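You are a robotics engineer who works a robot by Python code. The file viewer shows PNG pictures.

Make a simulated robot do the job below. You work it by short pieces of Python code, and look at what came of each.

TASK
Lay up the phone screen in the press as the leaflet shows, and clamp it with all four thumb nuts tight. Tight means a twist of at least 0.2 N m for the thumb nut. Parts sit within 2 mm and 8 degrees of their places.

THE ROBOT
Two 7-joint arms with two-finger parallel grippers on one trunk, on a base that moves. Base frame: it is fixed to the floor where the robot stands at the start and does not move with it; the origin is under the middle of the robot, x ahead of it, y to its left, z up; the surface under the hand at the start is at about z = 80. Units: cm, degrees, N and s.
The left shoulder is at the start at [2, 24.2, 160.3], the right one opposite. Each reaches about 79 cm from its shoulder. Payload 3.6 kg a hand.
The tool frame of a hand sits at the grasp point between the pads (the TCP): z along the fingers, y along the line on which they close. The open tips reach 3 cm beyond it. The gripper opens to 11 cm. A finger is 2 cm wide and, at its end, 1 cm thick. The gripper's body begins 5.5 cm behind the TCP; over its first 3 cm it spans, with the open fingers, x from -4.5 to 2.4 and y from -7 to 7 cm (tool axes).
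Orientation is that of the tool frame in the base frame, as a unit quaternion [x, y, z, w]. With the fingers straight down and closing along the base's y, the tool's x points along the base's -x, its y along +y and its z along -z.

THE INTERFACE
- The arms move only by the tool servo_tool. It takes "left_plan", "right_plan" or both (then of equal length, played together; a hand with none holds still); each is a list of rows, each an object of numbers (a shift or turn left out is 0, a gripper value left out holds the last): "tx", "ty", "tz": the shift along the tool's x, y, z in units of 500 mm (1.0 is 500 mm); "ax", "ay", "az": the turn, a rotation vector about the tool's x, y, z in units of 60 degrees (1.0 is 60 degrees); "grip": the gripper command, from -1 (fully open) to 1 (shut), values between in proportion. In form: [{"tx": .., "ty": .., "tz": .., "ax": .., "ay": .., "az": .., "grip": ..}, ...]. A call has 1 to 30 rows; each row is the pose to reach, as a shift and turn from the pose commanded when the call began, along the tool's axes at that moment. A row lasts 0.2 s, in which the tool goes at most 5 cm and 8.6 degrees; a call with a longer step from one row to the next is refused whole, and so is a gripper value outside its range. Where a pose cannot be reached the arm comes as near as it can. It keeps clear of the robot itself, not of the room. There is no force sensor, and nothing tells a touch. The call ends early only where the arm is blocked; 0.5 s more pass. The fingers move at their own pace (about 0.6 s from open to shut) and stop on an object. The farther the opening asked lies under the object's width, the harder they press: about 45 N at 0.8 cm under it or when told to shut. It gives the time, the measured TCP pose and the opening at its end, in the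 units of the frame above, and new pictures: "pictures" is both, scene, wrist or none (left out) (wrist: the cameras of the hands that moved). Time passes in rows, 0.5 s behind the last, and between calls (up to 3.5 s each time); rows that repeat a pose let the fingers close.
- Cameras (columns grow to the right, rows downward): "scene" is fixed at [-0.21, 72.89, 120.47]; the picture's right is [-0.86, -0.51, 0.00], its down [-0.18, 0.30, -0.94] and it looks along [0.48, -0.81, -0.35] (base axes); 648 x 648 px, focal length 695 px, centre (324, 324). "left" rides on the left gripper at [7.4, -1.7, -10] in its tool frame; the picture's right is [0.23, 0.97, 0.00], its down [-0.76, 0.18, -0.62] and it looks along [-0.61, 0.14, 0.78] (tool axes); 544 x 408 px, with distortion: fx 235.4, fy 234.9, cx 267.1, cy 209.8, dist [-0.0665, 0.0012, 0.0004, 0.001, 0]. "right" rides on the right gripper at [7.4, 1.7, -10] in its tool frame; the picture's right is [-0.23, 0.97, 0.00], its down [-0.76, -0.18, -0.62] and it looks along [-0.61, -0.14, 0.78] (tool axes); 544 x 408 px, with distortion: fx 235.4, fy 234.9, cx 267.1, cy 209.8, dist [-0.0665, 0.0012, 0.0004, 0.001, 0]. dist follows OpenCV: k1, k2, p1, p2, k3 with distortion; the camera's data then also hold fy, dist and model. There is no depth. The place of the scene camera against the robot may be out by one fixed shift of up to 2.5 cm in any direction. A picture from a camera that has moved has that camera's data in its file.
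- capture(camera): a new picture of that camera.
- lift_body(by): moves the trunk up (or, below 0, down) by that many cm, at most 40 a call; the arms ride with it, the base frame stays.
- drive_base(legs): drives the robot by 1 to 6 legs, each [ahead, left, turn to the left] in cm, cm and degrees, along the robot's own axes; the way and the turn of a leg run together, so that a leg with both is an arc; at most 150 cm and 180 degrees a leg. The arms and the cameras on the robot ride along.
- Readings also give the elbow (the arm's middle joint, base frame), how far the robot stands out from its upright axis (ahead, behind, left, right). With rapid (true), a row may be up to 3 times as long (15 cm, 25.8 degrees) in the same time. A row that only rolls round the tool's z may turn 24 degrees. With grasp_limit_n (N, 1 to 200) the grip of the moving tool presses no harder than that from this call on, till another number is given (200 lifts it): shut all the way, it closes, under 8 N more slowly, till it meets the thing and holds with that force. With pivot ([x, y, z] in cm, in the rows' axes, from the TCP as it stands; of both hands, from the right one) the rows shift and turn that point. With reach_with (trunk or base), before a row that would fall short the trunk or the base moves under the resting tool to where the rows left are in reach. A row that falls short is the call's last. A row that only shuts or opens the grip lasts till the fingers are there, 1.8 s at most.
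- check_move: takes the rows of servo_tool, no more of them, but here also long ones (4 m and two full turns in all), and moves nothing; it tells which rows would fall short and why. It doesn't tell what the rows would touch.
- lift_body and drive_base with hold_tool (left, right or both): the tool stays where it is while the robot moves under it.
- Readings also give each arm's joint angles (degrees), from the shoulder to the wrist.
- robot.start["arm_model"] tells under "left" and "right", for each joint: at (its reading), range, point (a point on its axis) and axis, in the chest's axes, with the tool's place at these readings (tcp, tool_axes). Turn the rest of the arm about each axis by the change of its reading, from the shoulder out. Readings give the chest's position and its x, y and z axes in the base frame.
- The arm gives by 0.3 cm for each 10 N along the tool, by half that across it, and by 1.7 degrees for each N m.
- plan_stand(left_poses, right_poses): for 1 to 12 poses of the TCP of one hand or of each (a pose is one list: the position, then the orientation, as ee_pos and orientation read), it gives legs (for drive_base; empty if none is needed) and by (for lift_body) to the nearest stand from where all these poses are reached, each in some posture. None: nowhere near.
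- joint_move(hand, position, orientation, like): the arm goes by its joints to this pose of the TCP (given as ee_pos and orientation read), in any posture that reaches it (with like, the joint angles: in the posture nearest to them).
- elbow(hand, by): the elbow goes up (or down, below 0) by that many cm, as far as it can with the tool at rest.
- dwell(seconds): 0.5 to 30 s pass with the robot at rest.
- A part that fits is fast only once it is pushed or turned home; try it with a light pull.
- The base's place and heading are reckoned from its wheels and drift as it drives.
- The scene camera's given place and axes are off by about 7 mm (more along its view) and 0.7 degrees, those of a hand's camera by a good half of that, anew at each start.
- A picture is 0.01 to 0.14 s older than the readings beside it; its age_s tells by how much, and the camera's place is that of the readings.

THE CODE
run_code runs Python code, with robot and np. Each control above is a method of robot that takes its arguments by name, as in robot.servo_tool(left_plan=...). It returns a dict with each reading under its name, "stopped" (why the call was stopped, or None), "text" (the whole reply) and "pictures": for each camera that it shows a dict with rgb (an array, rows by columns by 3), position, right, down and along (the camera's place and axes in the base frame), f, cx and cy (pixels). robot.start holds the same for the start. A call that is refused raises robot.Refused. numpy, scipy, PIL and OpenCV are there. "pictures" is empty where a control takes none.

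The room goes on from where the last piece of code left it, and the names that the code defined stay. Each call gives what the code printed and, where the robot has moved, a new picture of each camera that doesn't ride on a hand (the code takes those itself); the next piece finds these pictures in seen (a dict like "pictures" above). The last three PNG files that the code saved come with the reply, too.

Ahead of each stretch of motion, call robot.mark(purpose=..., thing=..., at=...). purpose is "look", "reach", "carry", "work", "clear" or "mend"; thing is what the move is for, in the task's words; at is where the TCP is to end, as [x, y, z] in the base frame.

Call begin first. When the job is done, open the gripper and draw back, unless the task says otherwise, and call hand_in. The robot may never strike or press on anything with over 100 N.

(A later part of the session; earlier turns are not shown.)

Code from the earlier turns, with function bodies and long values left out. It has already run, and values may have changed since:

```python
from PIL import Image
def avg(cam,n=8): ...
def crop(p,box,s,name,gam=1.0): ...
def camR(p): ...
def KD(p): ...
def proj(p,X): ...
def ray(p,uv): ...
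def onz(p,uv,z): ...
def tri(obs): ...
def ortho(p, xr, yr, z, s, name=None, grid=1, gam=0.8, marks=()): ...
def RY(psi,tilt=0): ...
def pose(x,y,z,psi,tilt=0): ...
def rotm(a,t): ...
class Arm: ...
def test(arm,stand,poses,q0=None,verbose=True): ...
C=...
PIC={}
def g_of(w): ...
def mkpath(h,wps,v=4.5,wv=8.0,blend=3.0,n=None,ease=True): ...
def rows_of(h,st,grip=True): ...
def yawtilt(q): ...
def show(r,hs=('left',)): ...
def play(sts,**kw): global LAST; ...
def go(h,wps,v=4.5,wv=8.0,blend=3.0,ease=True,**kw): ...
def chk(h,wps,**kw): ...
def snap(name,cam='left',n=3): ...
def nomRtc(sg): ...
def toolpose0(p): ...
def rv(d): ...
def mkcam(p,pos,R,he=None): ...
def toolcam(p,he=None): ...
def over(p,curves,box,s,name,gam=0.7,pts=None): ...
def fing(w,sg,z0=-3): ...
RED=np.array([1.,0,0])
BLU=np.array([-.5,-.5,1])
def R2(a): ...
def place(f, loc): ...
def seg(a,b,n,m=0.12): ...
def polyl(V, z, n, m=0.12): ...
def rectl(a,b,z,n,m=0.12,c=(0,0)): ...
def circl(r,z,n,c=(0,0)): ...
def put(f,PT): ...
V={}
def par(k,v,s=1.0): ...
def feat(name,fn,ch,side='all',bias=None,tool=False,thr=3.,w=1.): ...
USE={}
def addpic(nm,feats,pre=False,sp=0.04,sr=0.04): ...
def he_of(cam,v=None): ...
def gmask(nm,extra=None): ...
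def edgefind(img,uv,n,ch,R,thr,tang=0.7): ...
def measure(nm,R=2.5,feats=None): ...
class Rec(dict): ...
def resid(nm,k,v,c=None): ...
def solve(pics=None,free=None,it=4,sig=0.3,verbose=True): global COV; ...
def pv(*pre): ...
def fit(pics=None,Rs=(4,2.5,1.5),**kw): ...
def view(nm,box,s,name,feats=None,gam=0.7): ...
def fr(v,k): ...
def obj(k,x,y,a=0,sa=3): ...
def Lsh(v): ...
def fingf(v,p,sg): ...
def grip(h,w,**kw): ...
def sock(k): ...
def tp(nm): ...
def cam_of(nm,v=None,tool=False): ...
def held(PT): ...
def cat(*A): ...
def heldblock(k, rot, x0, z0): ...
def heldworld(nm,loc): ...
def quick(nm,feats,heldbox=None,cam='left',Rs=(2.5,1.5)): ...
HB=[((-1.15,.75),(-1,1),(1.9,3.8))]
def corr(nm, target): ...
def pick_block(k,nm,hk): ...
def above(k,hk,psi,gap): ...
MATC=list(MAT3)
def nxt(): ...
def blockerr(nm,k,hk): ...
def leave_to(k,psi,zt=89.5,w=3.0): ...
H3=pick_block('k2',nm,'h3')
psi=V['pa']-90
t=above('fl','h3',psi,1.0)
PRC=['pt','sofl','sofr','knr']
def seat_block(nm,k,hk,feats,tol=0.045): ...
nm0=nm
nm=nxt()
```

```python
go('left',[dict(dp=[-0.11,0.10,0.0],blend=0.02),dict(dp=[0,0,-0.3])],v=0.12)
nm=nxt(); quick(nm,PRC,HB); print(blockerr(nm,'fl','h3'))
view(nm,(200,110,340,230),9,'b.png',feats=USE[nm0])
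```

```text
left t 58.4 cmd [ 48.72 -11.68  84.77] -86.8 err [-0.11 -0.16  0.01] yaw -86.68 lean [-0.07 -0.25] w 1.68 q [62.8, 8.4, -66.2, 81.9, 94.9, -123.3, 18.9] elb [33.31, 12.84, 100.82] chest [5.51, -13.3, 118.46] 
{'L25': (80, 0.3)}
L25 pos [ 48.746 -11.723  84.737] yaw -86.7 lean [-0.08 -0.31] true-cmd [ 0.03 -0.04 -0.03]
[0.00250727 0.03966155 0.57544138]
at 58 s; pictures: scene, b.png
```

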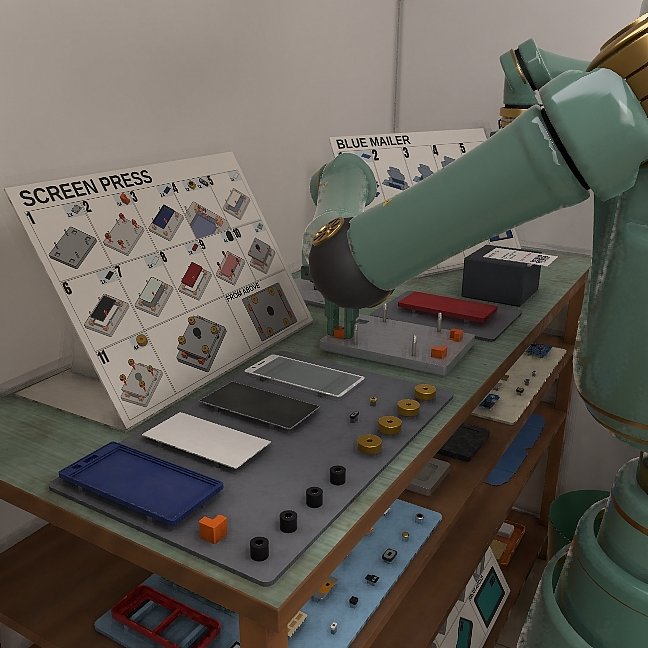

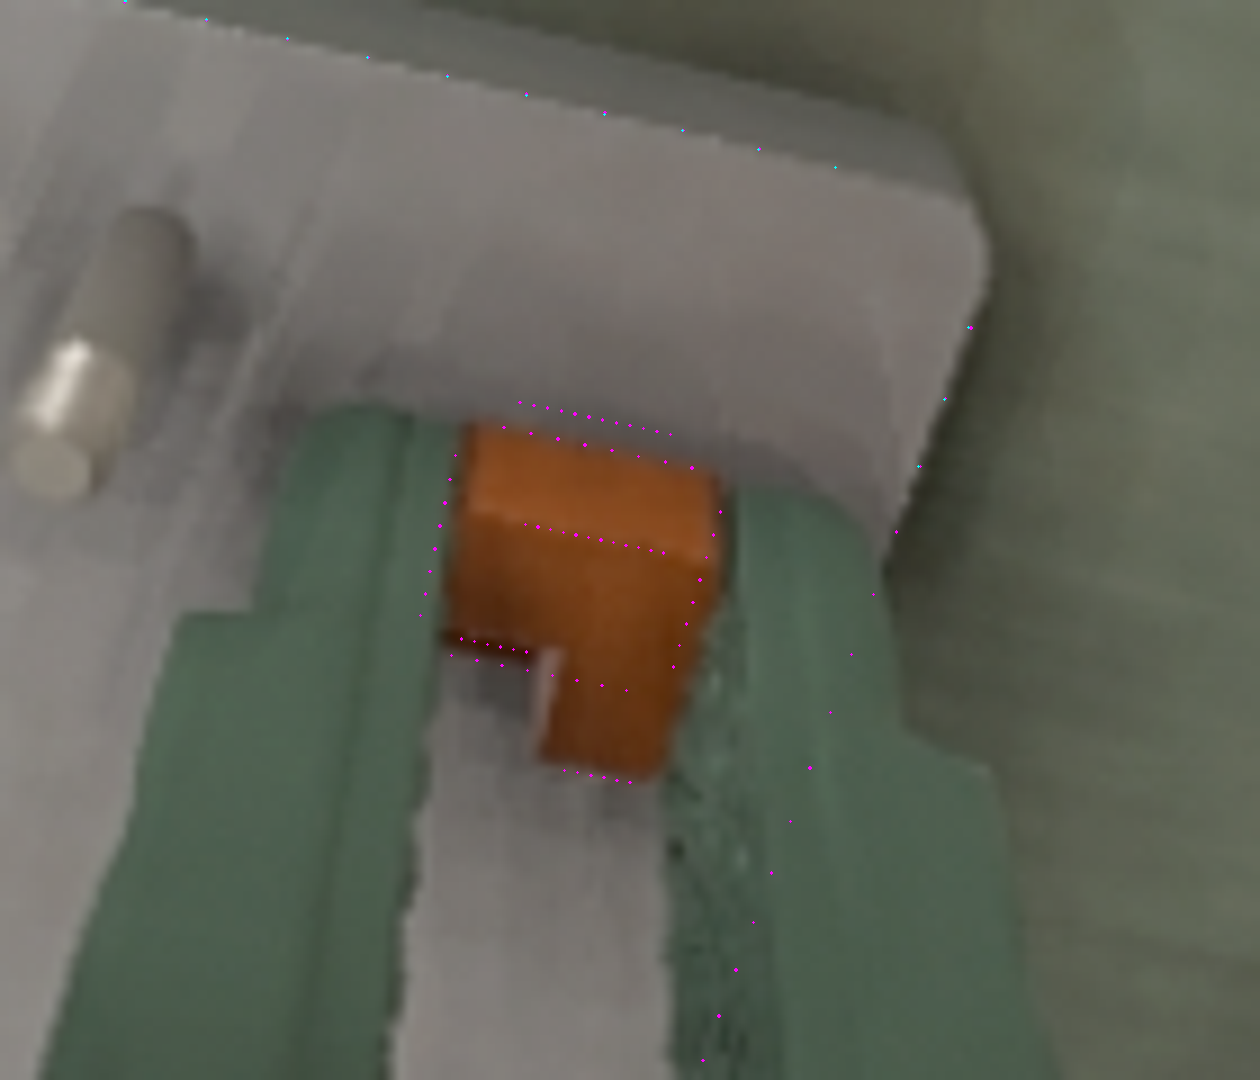

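```python
nm=leave_to('k3',-180,zt=90.5,w=2.7)
```

```text
left t 59.1 cmd [ 48.72 -11.68  84.77] -86.8 err [-0.15 -0.09  0.06] yaw -86.6 lean [-0.33  0.15] w 2.69 q [63.0, 8.3, -66.4, 81.6, 95.4, -123.8, 19.2] elb [33.4, 12.81, 101.07] chest [5.51, -13.28, 118.46] 
left t 62.8 cmd [35.69 33.55 86.2 ] -180.0 err [-0.03 -0.03 -0.18] yaw 179.77 lean [-0.23  0.  ] w 2.69 q [-4.6, 64.6, 7.5, 111.9, 102.3, -113.9, -126.0] elb [7.02, 39.46, 104.6] chest [5.47, -13.25, 118.49] 
{'L26': (275, 0.28)}
{'L0': (765, 0.17), 'L1': (492, 0.15), 'L2': (493, 0.16), 'L3': (494, 0.16), 'L4': (545, 0.18), 'L5': (369, 0.16), 'L6': (410, 0.17), 'L7': (307, 0.3), 'R0': (426, 0.15), 'R4': (241, 0.16), 'L8': (164, 0.22), 'L9': (148, 0.22), 'L10': (112, 0.19), 'L11': (111, 0.19), 'L12': (110, 0.23), 'L13': (112, 0.17), 'L14': (110, 0.2), 'L15': (213, 0.24), 'L15g': (156, 0.19), 'L16': (155, 0.17), 'L17': (113, 0.16), 'L18': (104, 0.21), 'L19': (268, 0.21), 'L19g': (159, 0.17), 'L20': (120, 0.27), 'L21': (91, 0.19), 'L22': (87, 0.24), 'L23': (87, 0.23), 'L24': (87, 0.18), 'L25': (80, 0.16), 'L26': (275, 0.25)}
k3x=35.692(0.017)  k3y=33.595(0.017)  k3a=-0.007(0.365)
L26 (array([35.62242276, 33.42693445, 86.0649661 ]), np.float64(179.76558060996166), array([-0.32624156, -0.13870141]))
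at 63 s; pictures: scene, b.png
```

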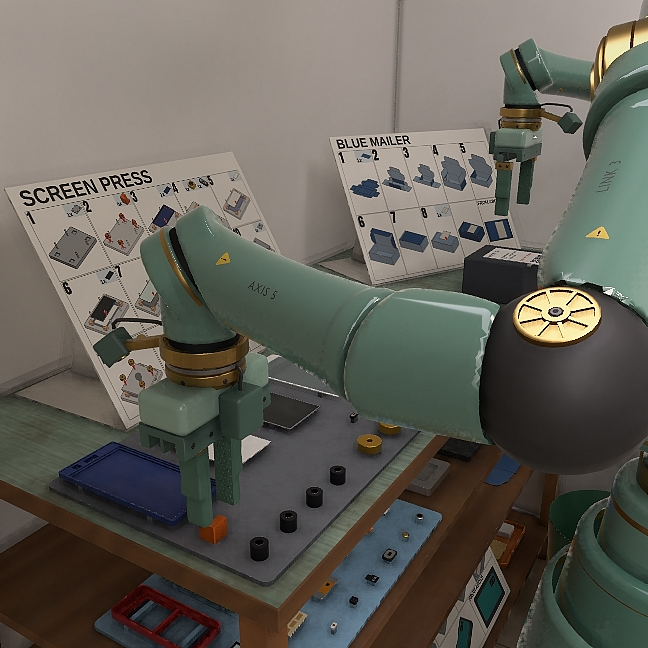

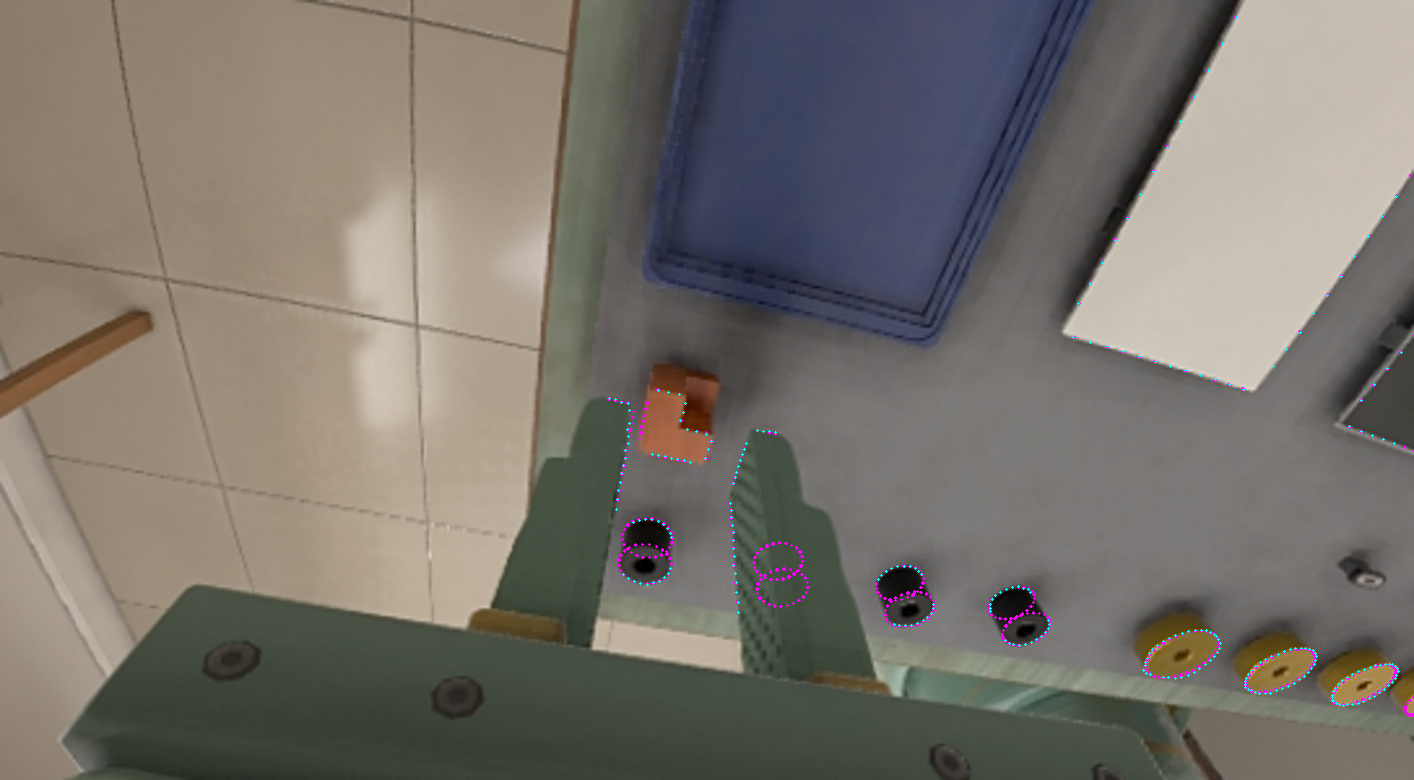

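```python
H4=pick_block('k3',nm,'h4'); MATC.remove('k3t')
psi=V['pa']
t=above('fr','h4',psi,1.0)
robot.mark(purpose='carry',thing='corner block',at=list(above('fr','h4',psi,-0.5)))
go('left',[dict(dp=[0,0,5.6],v=3),dict(p=[t[0],t[1],90.3],psi=psi),dict(p=t,v=1.6)],blend=2.0,wv=8.3)
obj('kfl',*sock('fl')[:2],V['pa']-90,2)
feat('kfl',lambda v,p: put(fr(v,'kfl'),polyl(Lsh(v),v['kz'],[3,3,3,7,7,3],.22)),RED,'all','b_k')
PRC=['pt','sofr','kfl']
nm=nxt(); snap(nm); PIC[nm]['held']=HB; addpic(nm,PRC+H4); fit([nm],free=lambda u:u.startswith((nm+'_','h4','kfl'))); solve()
pv('h4','left','p','kfl',nm)
print(blockerr(nm,'fr','h4'),tp(nm))
view(nm,(0,0,544,300),2.6,'b.png')
```

```text
left t 63.5 cmd [35.76 33.72 84.32] -180.0 err [-0.04 -0.07 -0.03] yaw 179.77 lean [-0.23 -0.11] w 2.69 q [-3.8, 62.1, 5.8, 109.8, 98.9, -112.6, -128.5] elb [7.43, 38.62, 103.54] chest [5.48, -13.25, 118.49] 
left t 64.6 cmd [35.76 33.72 84.32] -180.0 err [-0.02 -0.12 -0.  ] yaw 179.77 lean [0.   0.11] w 1.71 q [-3.9, 62.1, 5.9, 110.1, 98.6, -112.5, -128.4] elb [6.85, 38.81, 103.79] chest [5.49, -13.25, 118.49] 
{'L26g': (173, 0.24)}
L26g pos [35.718 33.578 84.269] yaw 179.82 lean [-0.11 -0.03] true-cmd [-0.04 -0.14 -0.05]
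in hand [ 0.022 -0.018 -2.181]
left t 70.5 cmd [ 49.08 -19.08  86.38] 3.1 err [-0.08 -0.13  0.06] yaw 2.98 lean [0.11 0.12] w 1.71 q [72.4, -3.0, -76.0, 68.5, 97.8, -114.5, 108.2] elb [35.55, 6.47, 105.12] chest [5.51, -13.27, 118.46] 
{'L27': (127, 0.16)}
{'L0': (765, 0.17), 'L1': (492, 0.15), 'L2': (493, 0.16), 'L3': (494, 0.15), 'L4': (545, 0.17), 'L5': (369, 0.15), 'L6': (410, 0.17), 'L7': (307, 0.3), 'R0': (426, 0.15), 'R4': (241, 0.15), 'L8': (164, 0.23), 'L9': (148, 0.22), 'L10': (112, 0.19), 'L11': (111, 0.19), 'L12': (110, 0.23), 'L13': (112, 0.15), 'L14': (110, 0.2), 'L15': (213, 0.25), 'L15g': (156, 0.18), 'L16': (155, 0.15), 'L17': (113, 0.16), 'L18': (104, 0.19), 'L19': (268, 0.21), 'L19g': (159, 0.17), 'L20': (120, 0.27), 'L21': (91, 0.18), 'L22': (87, 0.22), 'L23': (87, 0.21), 'L24': (87, 0.17), 'L25': (80, 0.17), 'L26': (275, 0.23), 'L26g': (173, 0.22), 'L27': (127, 0.16)}
h4x=0.033(0.012)  h4y=-0.000(0.010)  h4a=180.000(0.000)  h4z=-2.184(0.018)
left0=-0.095(0.017)  left1=0.239(0.010)  left2=0.186(0.022)  left3=0.105(0.034)  left4=-0.191(0.066)  left5=0.057(0.029)  leftF=-0.094(0.260)  leftU=-1.343(0.264)  leftV=-0.589(0.356)  leftK=-0.000(0.000)  leftA=-0.102(0.135)
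pre0=-0.069(0.032)  pre1=0.131(0.035)  pre2=-0.032(0.031)  px=41.309(0.011)  py=-15.866(0.010)  pa=3.118(0.031)  pz=81.477(0.019)  pl=19.548(0.021)  pw=13.580(0.020)
kflx=48.689(0.035)  kfly=-11.791(0.043)  kfla=-86.825(1.018)
L27_0=-0.022(0.018)  L27_1=0.011(0.016)  L27_2=-0.051(0.018)  L27_3=-0.006(0.039)  L27_4=-0.005(0.039)  L27_5=0.003(0.037)
[ 0.05956153  0.08833434 -0.97648087] (array([ 49.00398628, -19.16855662,  86.37224312]), np.float64(3.000055745646962), array([0.12083322, 0.04172043]))
at 71 s; pictures: scene, b.png
```

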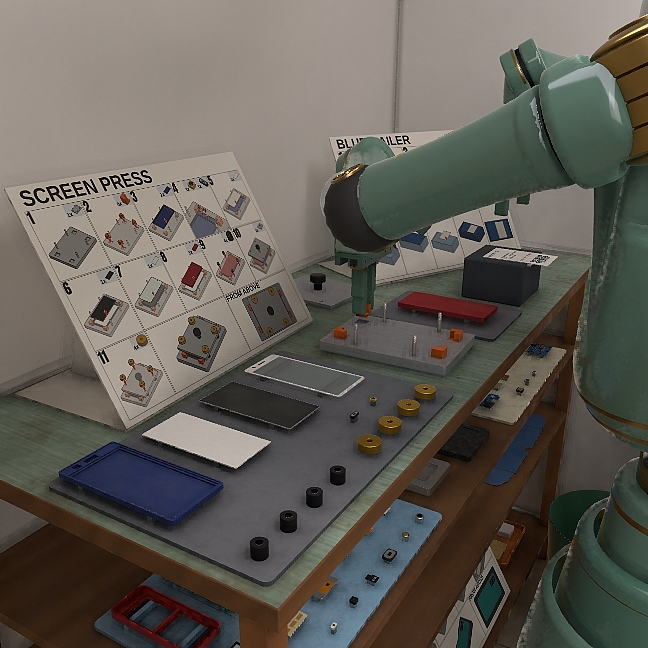

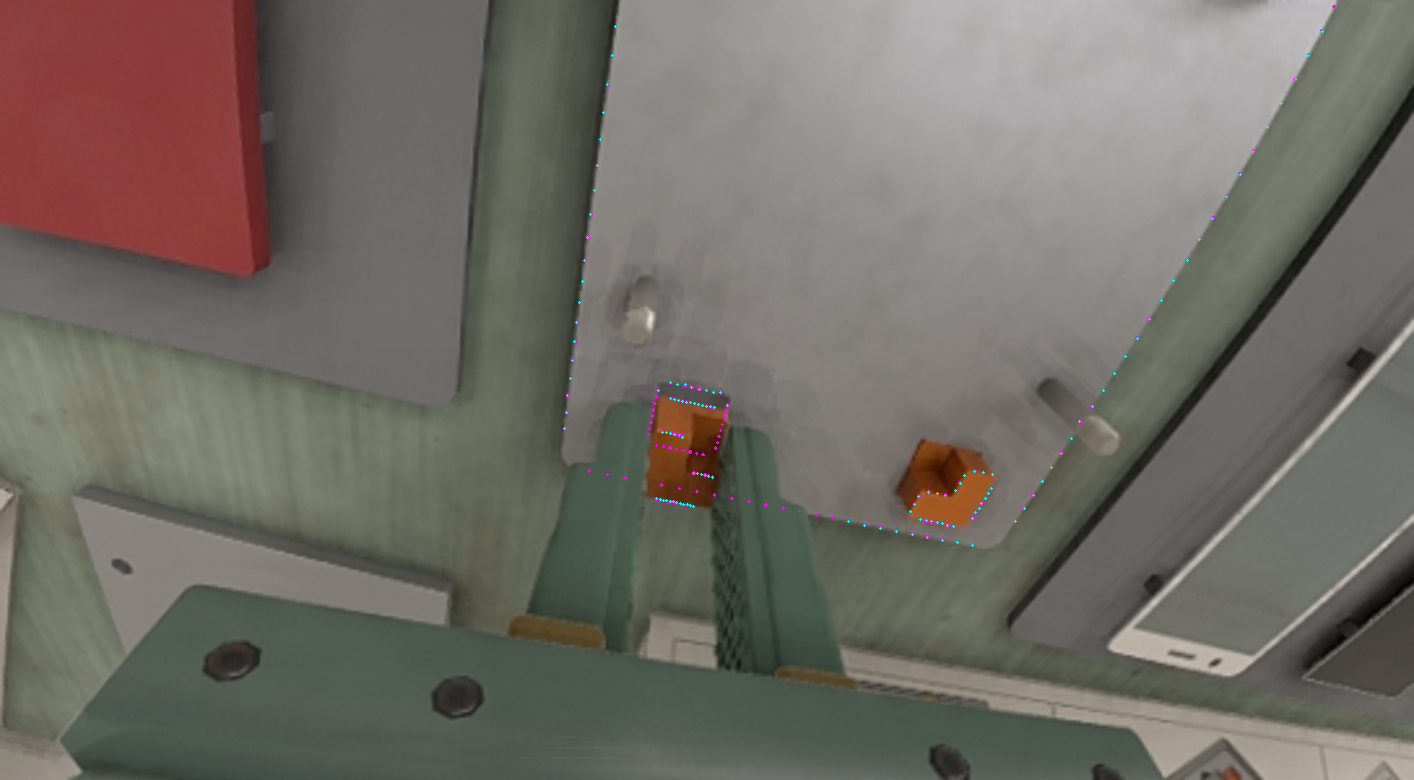

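```python
def seat_block(nm,k,hk,feats):
    e=blockerr(nm,k,hk); go('left',[dict(dp=e*[.7,.7,1]+[0,0,0.35])],v=0.5)
    nm=nxt(); quick(nm,feats,HB); e=blockerr(nm,k,hk); print('err',e.round(3))
    robot.mark(purpose='work',thing='corner block',at=list(tp(nm)[0]+e-[0,0,.5]))
    go('left',[dict(dp=[e[0]*.8,e[1]*.8,e[2]*0.6],blend=0.03),dict(dp=[0,0,e[2]*0.4-0.35])],v=0.3)
    nm=nxt(); quick(nm,feats,HB); e=blockerr(nm,k,hk); print('err',e.round(3))
    if e[2]>0.2:
        go('left',[dict(dp=[0,0,-0.35])],v=0.3); nm=nxt(); quick(nm,feats,HB); e=blockerr(nm,k,hk); print('err',e.round(3))
    return nm
nm0=nm
nm=seat_block(nm,'fr','h4',PRC)
view(nm,(200,110,340,230),9,'b.png',feats=USE[nm0])
```

```text
left t 71.9 cmd [ 49.12 -19.01  85.76] 3.1 err [-0.18 -0.11 -0.2 ] yaw 2.98 lean [0.11 0.12] w 1.71 q [71.7, -3.0, -76.2, 68.0, 96.7, -113.6, 107.3] elb [35.47, 6.26, 104.64] chest [5.51, -13.27, 118.46] 
{'L28': (80, 0.12)}
L28 pos [ 48.948 -19.073  85.643] yaw 2.9 lean [0.15 0.09] true-cmd [-0.17 -0.06 -0.11]
err [ 0.114 -0.01  -0.247]
left t 72.8 cmd [ 49.21 -19.02  85.16] 3.1 err [-0.05 -0.06  0.16] yaw 2.98 lean [0.11 0.12] w 1.71 q [71.3, -3.1, -76.2, 67.3, 96.0, -112.9, 106.5] elb [35.05, 6.47, 104.54] chest [5.44, -13.28, 118.51] 
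{'L29': (80, 0.16)}
L29 pos [ 49.028 -19.065  85.257] yaw 2.91 lean [0.11 0.15] true-cmd [-0.18 -0.04  0.1 ]
err [ 0.037 -0.023  0.139]
at 73 s; pictures: scene, b.png
```

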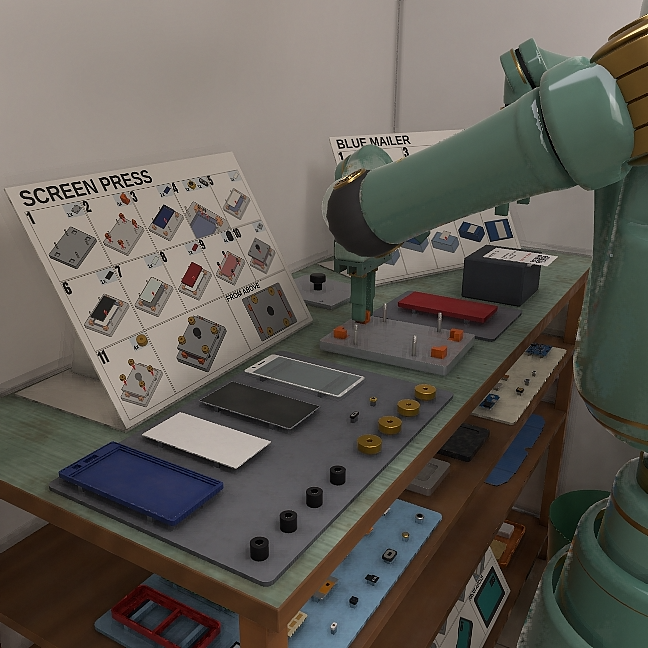

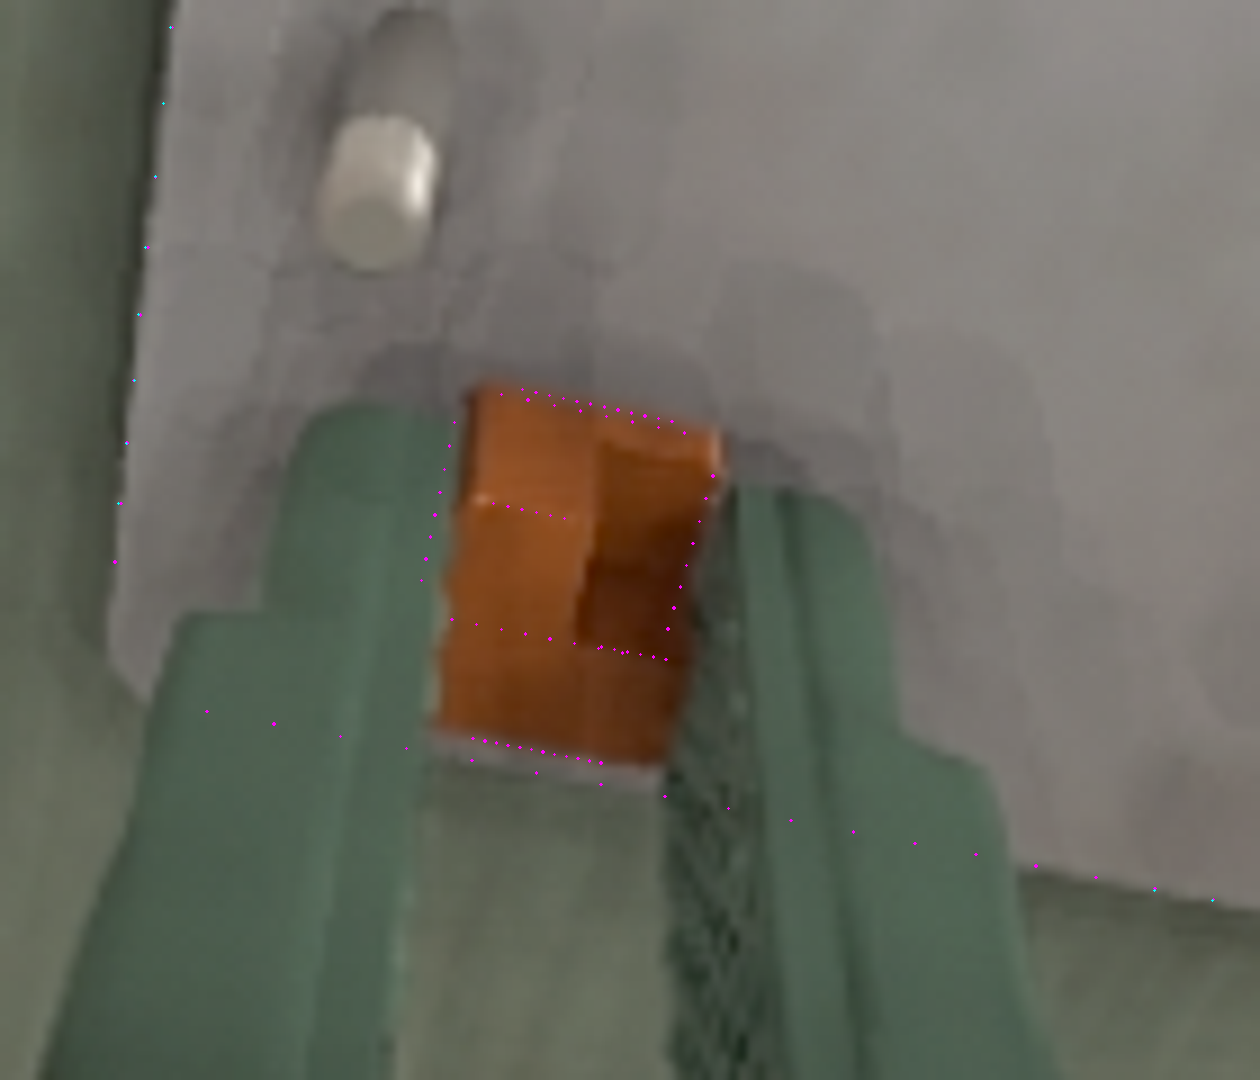

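```python
go('left',[dict(dp=[0.11,-0.02,0.0],blend=0.02),dict(dp=[0,0,-0.35])],v=0.14)
nm=nxt(); quick(nm,PRC,HB); print(blockerr(nm,'fr','h4'))
view(nm,(200,110,340,230),9,'b.png',feats=USE[nm0])
```

```text
left t 73.9 cmd [ 49.32 -19.04  84.81] 3.1 err [-0.17  0.07  0.06] yaw 2.98 lean [0.11 0.12] w 1.71 q [71.0, -3.2, -76.2, 66.7, 95.4, -112.4, 105.8] elb [35.17, 6.36, 104.57] chest [5.49, -13.28, 118.49] 
{'L30': (79, 0.14)}
L30 pos [ 49.158 -19.032  84.901] yaw 2.94 lean [0.24 0.18] true-cmd [-0.16  0.01  0.09]
[-0.10261453 -0.05741919  0.49428409]
at 74 s; pictures: scene, b.png
```

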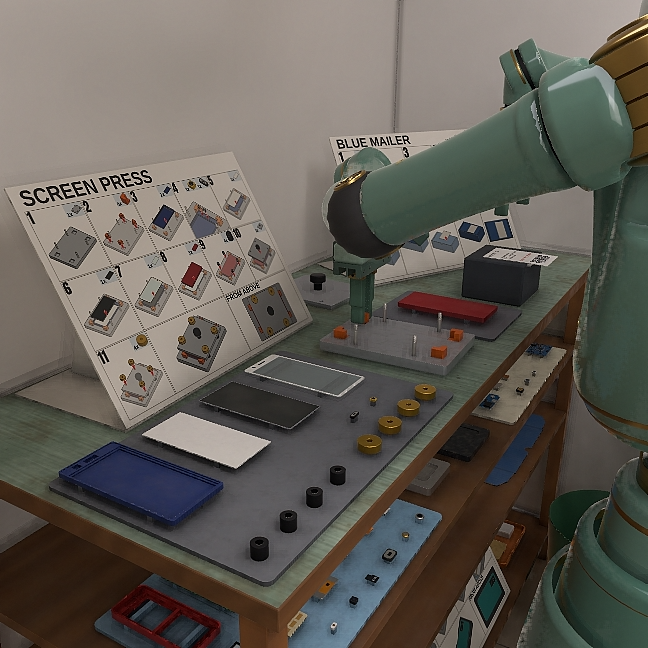

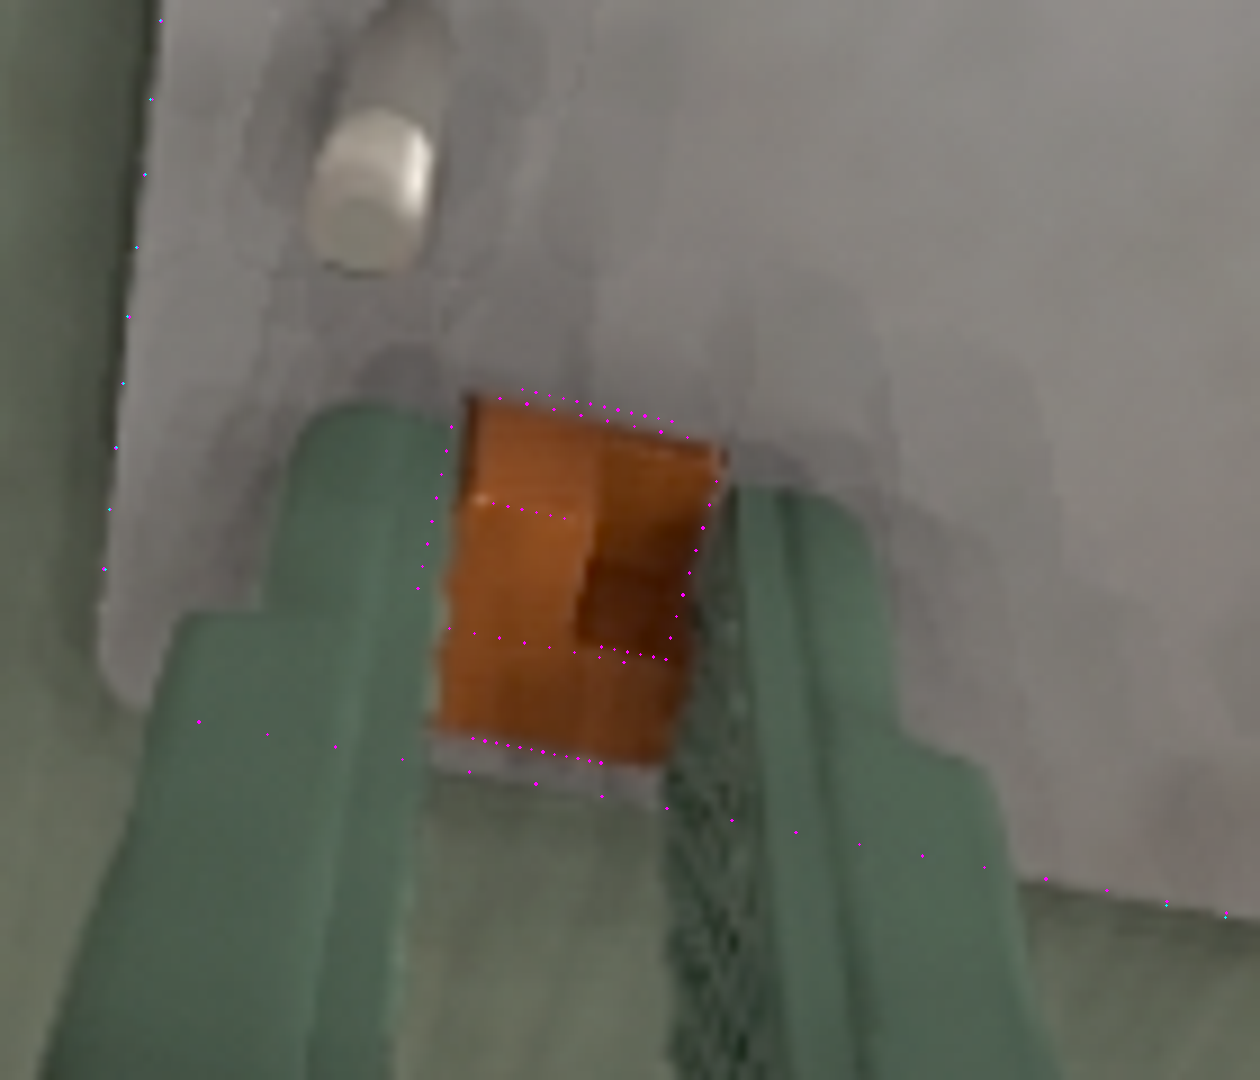

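```python
go('left',[dict(dp=[-0.04,-0.02,-0.25])],v=0.3)
nm=nxt(); quick(nm,PRC,HB); print(blockerr(nm,'fr','h4'))
robot.mark(purpose='clear',thing='corner block',at=[49.2,-19.05,90.5]); grip('left',2.9)
obj('F',46.6,31.3); par('Fl',15.2,.3); par('Fw',7.2,.3); par('Fz',81.8,.5); par('Fh',0.8,.3)
feat('Ft',lambda v,p: put(fr(v,'F'),rectl(v['Fl'],v['Fw'],v['Fz'],[14,28,14,28],.08)),BLU,'far','b_F',thr=2)
feat('Fb',lambda v,p: put(fr(v,'F'),rectl(v['Fl'],v['Fw'],v['Fz']-v['Fh'],[14,28,14,28],.08)),BLU,'near','b_F',thr=2)
FP=['L0','L2','L4','L6','L7','L15','L15g','L19','L26','L26g']
for k in FP: USE[k]+=['Ft','Fb']
for R in (5,3,2,1.5):
    for k in FP: measure(k,R,['Ft','Fb'])
    solve(FP,free=lambda u:u.startswith(('F','b_F')),verbose=False)
pv('F','b_F')
I=[ortho(cam_of(k),(38,56),(26.5,36),V['Fz'],60,None,grid=1,gam=0.55) for k in ('L15','L26','L4')]
Image.fromarray(np.hstack([np.array(i) for i in I])).save('a.png')
view('L15',(310,0,544,190),6,'b.png',gam=0.55)
```

```text
left t 74.4 cmd [ 49.28 -19.06  84.56] 3.1 err [-0.14  0.09  0.22] yaw 2.98 lean [0.23 0.01] w 1.71 q [70.8, -3.2, -76.3, 66.8, 94.9, -112.1, 105.7] elb [34.89, 6.27, 104.25] chest [5.47, -13.28, 118.51] 
{'L31': (78, 0.2)}
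L31 pos [ 49.127 -19.034  84.767] yaw 2.83 lean [0.33 0.09] true-cmd [-0.15  0.03  0.21]
[-0.07721324 -0.04869652  0.62888213]
left t 75.2 cmd [ 49.28 -19.06  84.56] 3.1 err [-0.07 -0.03  0.02] yaw 2.86 lean [-0.11 -0.  ] w 2.91 q [70.7, -3.4, -76.1, 66.1, 95.1, -111.9, 105.1] elb [35.15, 6.07, 104.31] chest [5.48, -13.28, 118.49] 
Fx=46.497(0.010)  Fy=31.605(0.003)  Fa=-0.046(0.050)  Fl=15.218(0.024)  Fw=7.206(0.012)  Fz=81.648(0.011)  Fh=0.524(0.021)
b_F=-0.232(0.074)
at 75 s; pictures: scene, a.png, b.png
```

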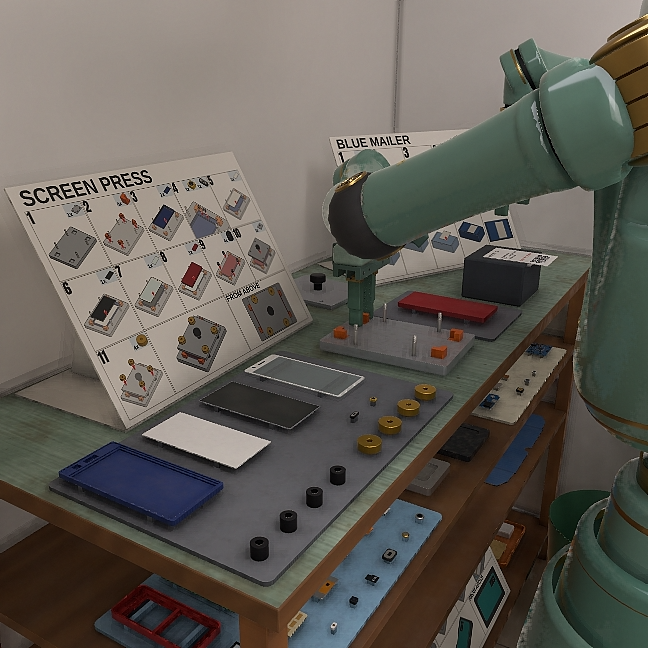

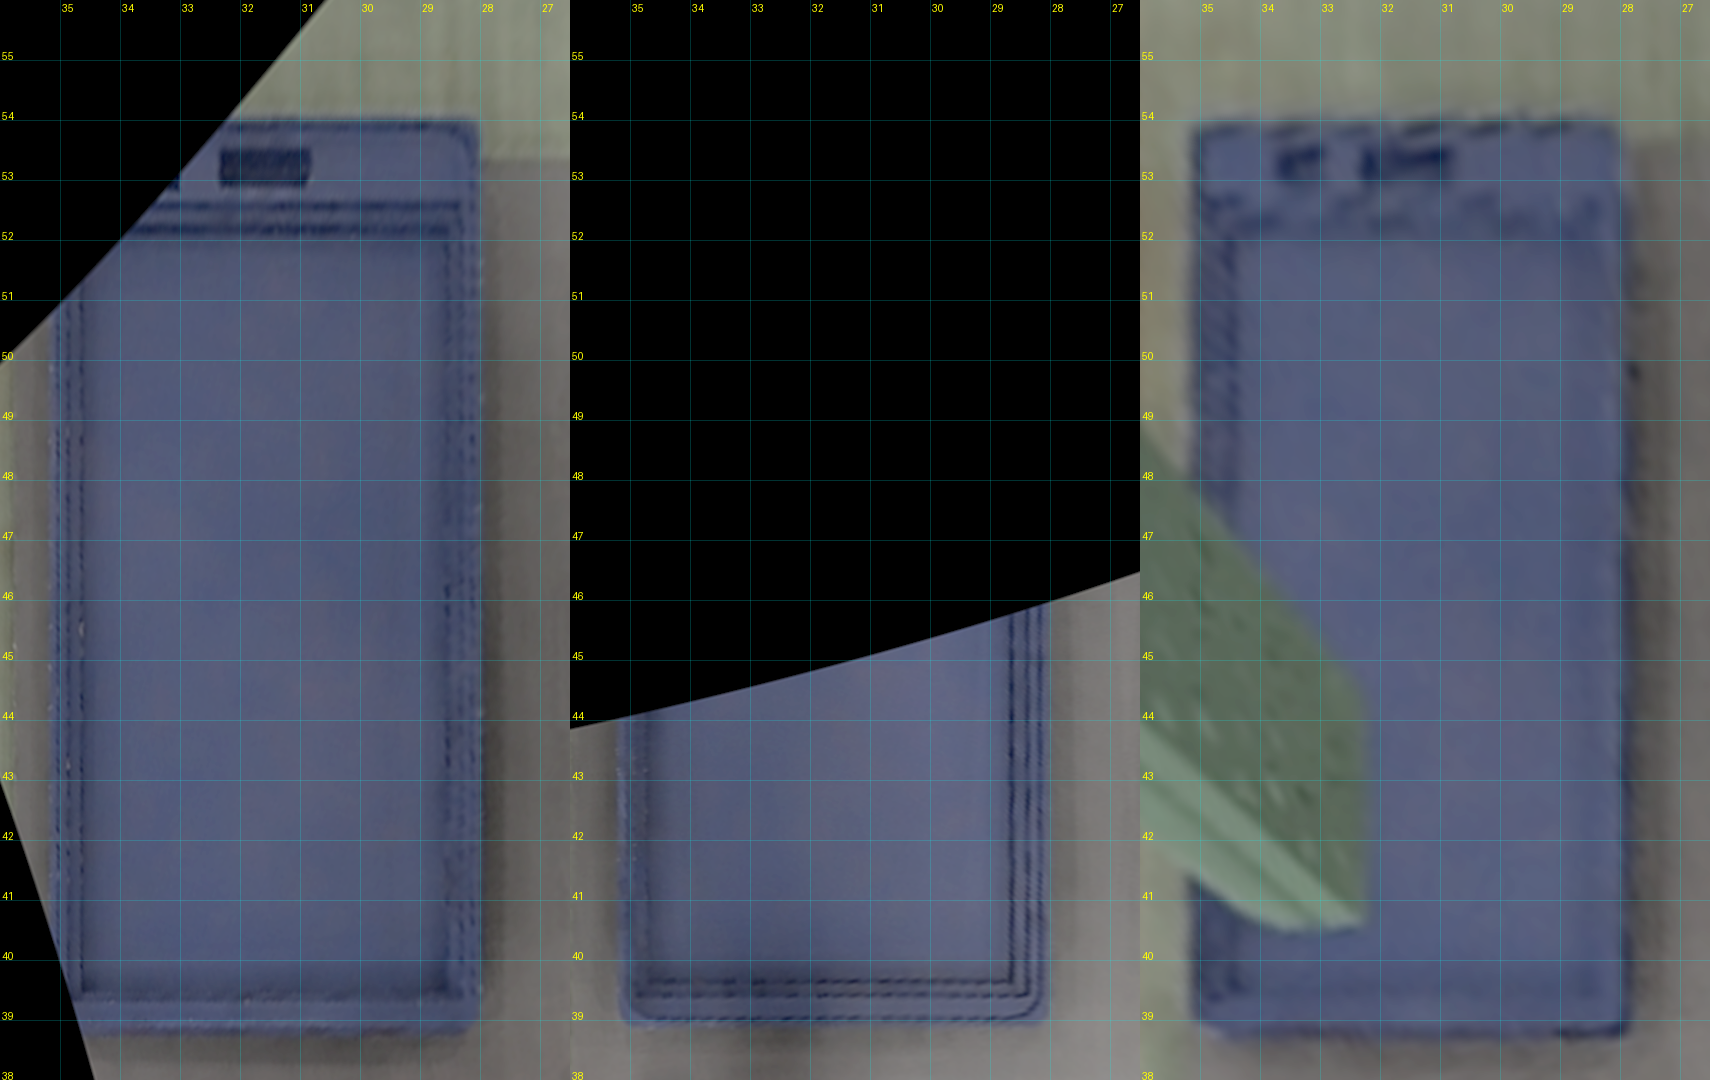

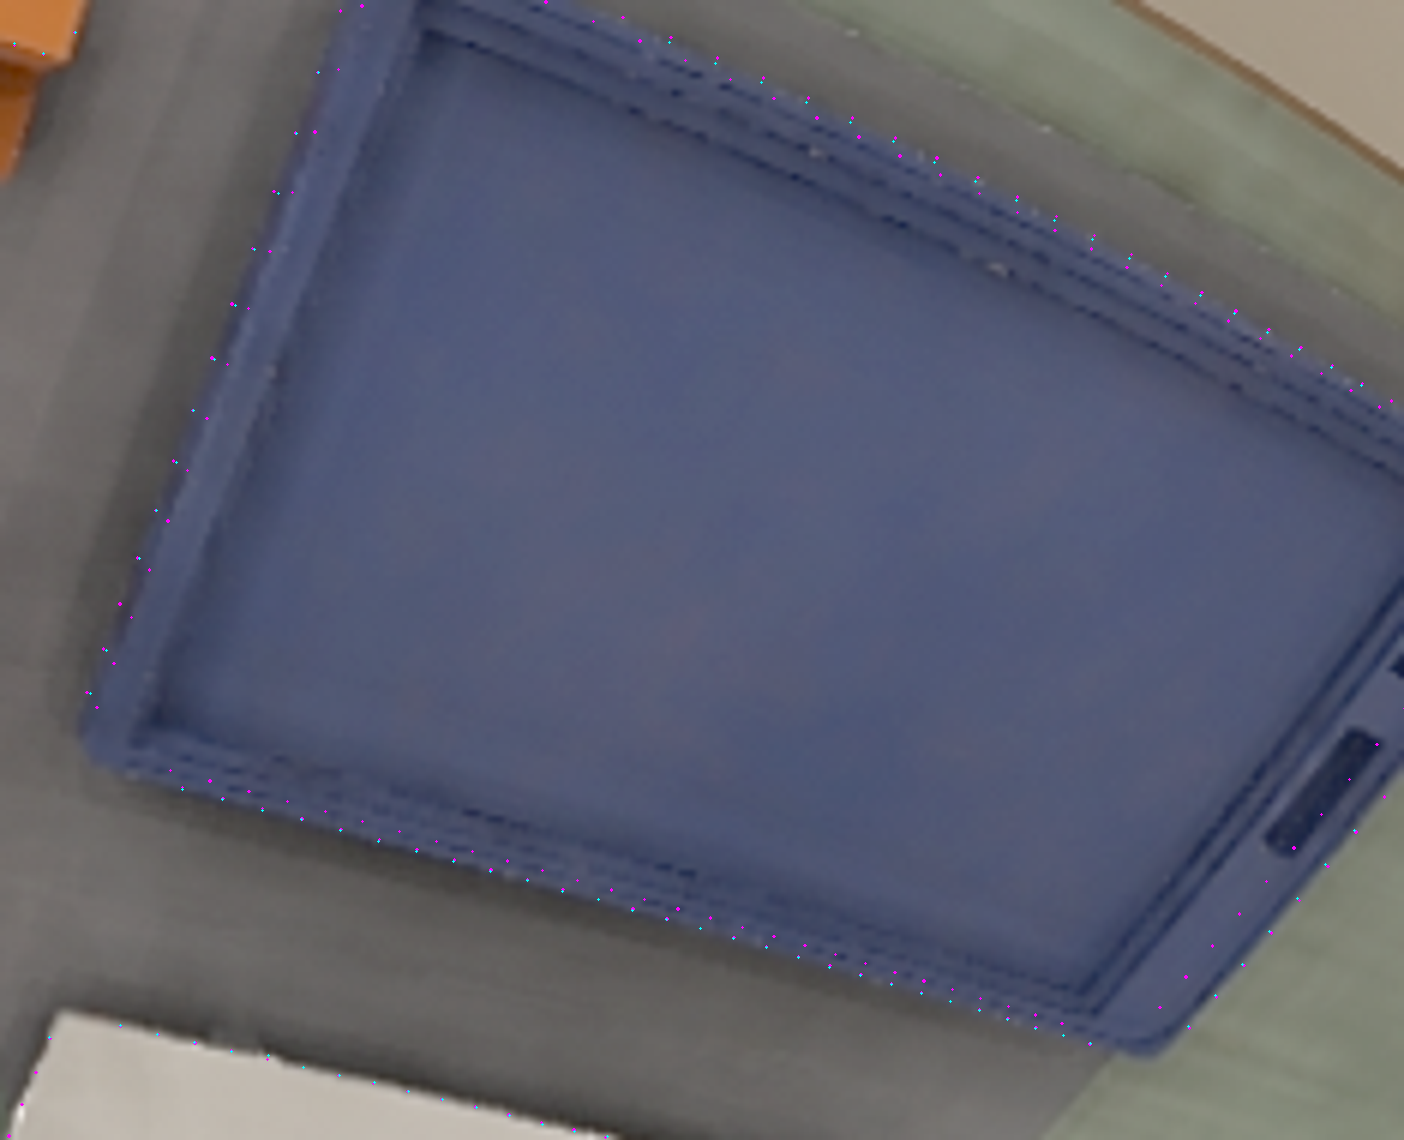

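```python
c=C['left']['p']; x,y,a=fr(V,'F')
robot.mark(purpose='reach',thing='phone frame',at=[x,y,84.25])
go('left',[dict(p=[c[0],c[1],90.5],v=3),dict(p=[x,y,90],psi=0,w=8.5),dict(p=[x,y,86.4],v=2)],blend=2.0)
MATF=['wh','lc','gl','Ft','Fb']
nm=nxt(); snap(nm); addpic(nm,MATF+['f+','f-']); fit([nm],free=lambda u:u.startswith(nm+'_')); solve(verbose=False); pv('F','left'); print(nm,tp(nm))
view(nm,(0,0,544,300),2.6,'b.png',gam=0.55)
```

```text
left t 78.9 cmd [46.5  31.61 86.4 ] 0.0 err [-0.06 -0.01  0.02] yaw -0.23 lean [0. 0.] w 8.49 q [51.9, 67.0, -51.8, 91.9, 104.7, -102.0, 51.4] elb [18.7, 38.75, 108.61] chest [5.44, -13.26, 118.43] 
{'L32': (213, 0.22)}
Fx=46.518(0.019)  Fy=31.614(0.014)  Fa=0.013(0.053)  Fl=15.231(0.028)  Fw=7.216(0.015)  Fz=81.671(0.023)  Fh=0.548(0.021)
left0=-0.080(0.016)  left1=0.249(0.009)  left2=0.180(0.021)  left3=0.055(0.029)  left4=-0.170(0.063)  left5=0.014(0.026)  leftF=-0.074(0.251)  leftU=-0.874(0.217)  leftV=-0.784(0.340)  leftK=-0.000(0.000)  leftA=-0.106(0.130)
L32 (array([46.39736367, 31.69304037, 86.38755424]), np.float64(-0.43551471009285936), array([0.19470479, 0.0964588 ]))
at 79 s; pictures: scene, b.png
```

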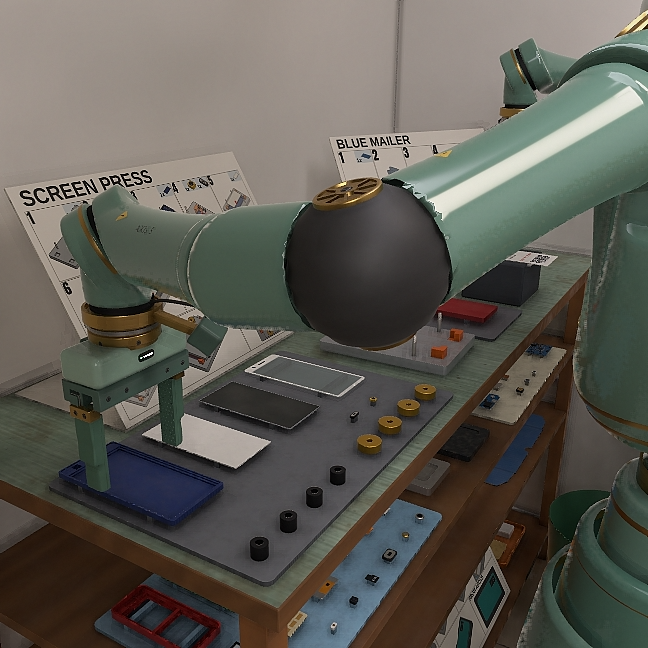

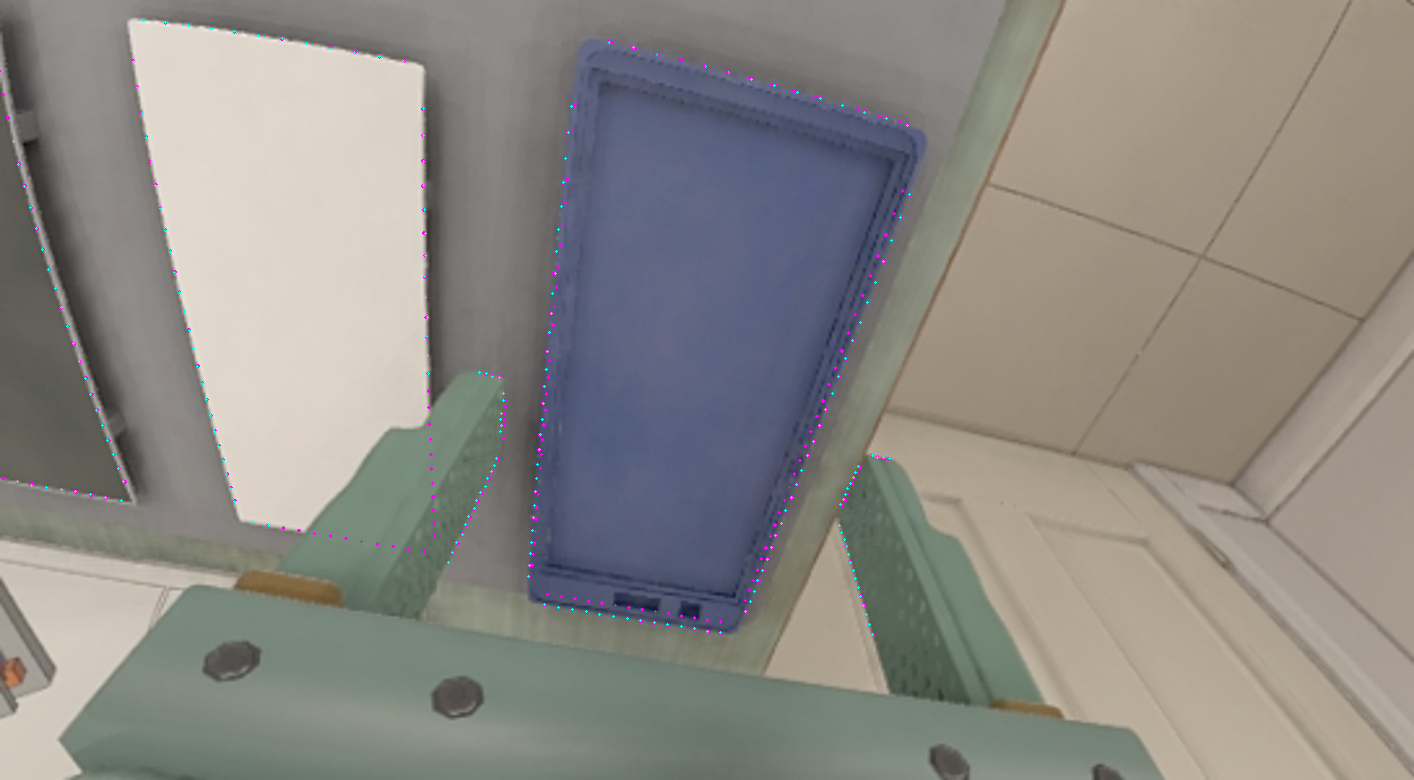

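```python
d=corr(nm,[V['Fx'],V['Fy'],V['Fz']+3-0.42])
go('left',[dict(dp=d*[.8,.8,1],psi=0.25,w=8.2)],v=1.2)
nm=nxt(); t=quick(nm,MATF)
print('tip below top',V['Fz']-(t[0][2]-3))
if abs(V['Fz']-(t[0][2]-3)-0.42)<0.1:
    grip('left',0,grasp_limit_n=15)
    nm=nxt(); t=quick(nm,['wh','lc','gl']); 
    obj('F2',V['Fx'],V['Fy'],0)
    feat('F2t',lambda v,p: put(fr(v,'F2'),rectl(v['Fl'],v['Fw'],v['Fz'],[14,28,14,28],.08)),BLU,'far','b_F',thr=2)
    USE[nm].append('F2t'); fit([nm],free=lambda u:u.startswith('F2')); pv('F2')
view(nm,(0,0,544,300),2.6,'b.png',gam=0.55)
```

```text
left t 80.0 cmd [46.59 31.54 84.26] 0.2 err [ 0.04 -0.08 -0.06] yaw -0.11 lean [0.   0.11] w 8.18 q [50.2, 65.2, -52.2, 89.6, 101.9, -99.2, 49.7] elb [18.97, 38.26, 107.59] chest [5.44, -13.27, 118.43] 
{'L33': (121, 0.15)}
L33 pos [46.596 31.565 84.244] yaw -0.04 lean [0.06 0.09] true-cmd [ 0.    0.02 -0.02]
tip below top 0.42725439451814395
left t 81.2 cmd [46.59 31.54 84.26] 0.2 err [ 0.03 -0.09 -0.01] yaw -0.11 lean [-0.11  0.23] w 7.11 q [50.3, 65.2, -52.2, 89.6, 102.0, -99.3, 49.7] elb [18.83, 38.19, 107.92] chest [5.43, -13.3, 118.44] 
{'L34': (63, 0.17)}
L34 pos [46.585 31.532 84.261] yaw -0.07 lean [0.04 0.12] true-cmd [-0.01 -0.01 -0.  ]
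{'L34': (116, 0.15)}
F2x=46.489(0.006)  F2y=31.513(0.007)  F2a=0.001(0.079)
at 81 s; pictures: scene, b.png
```

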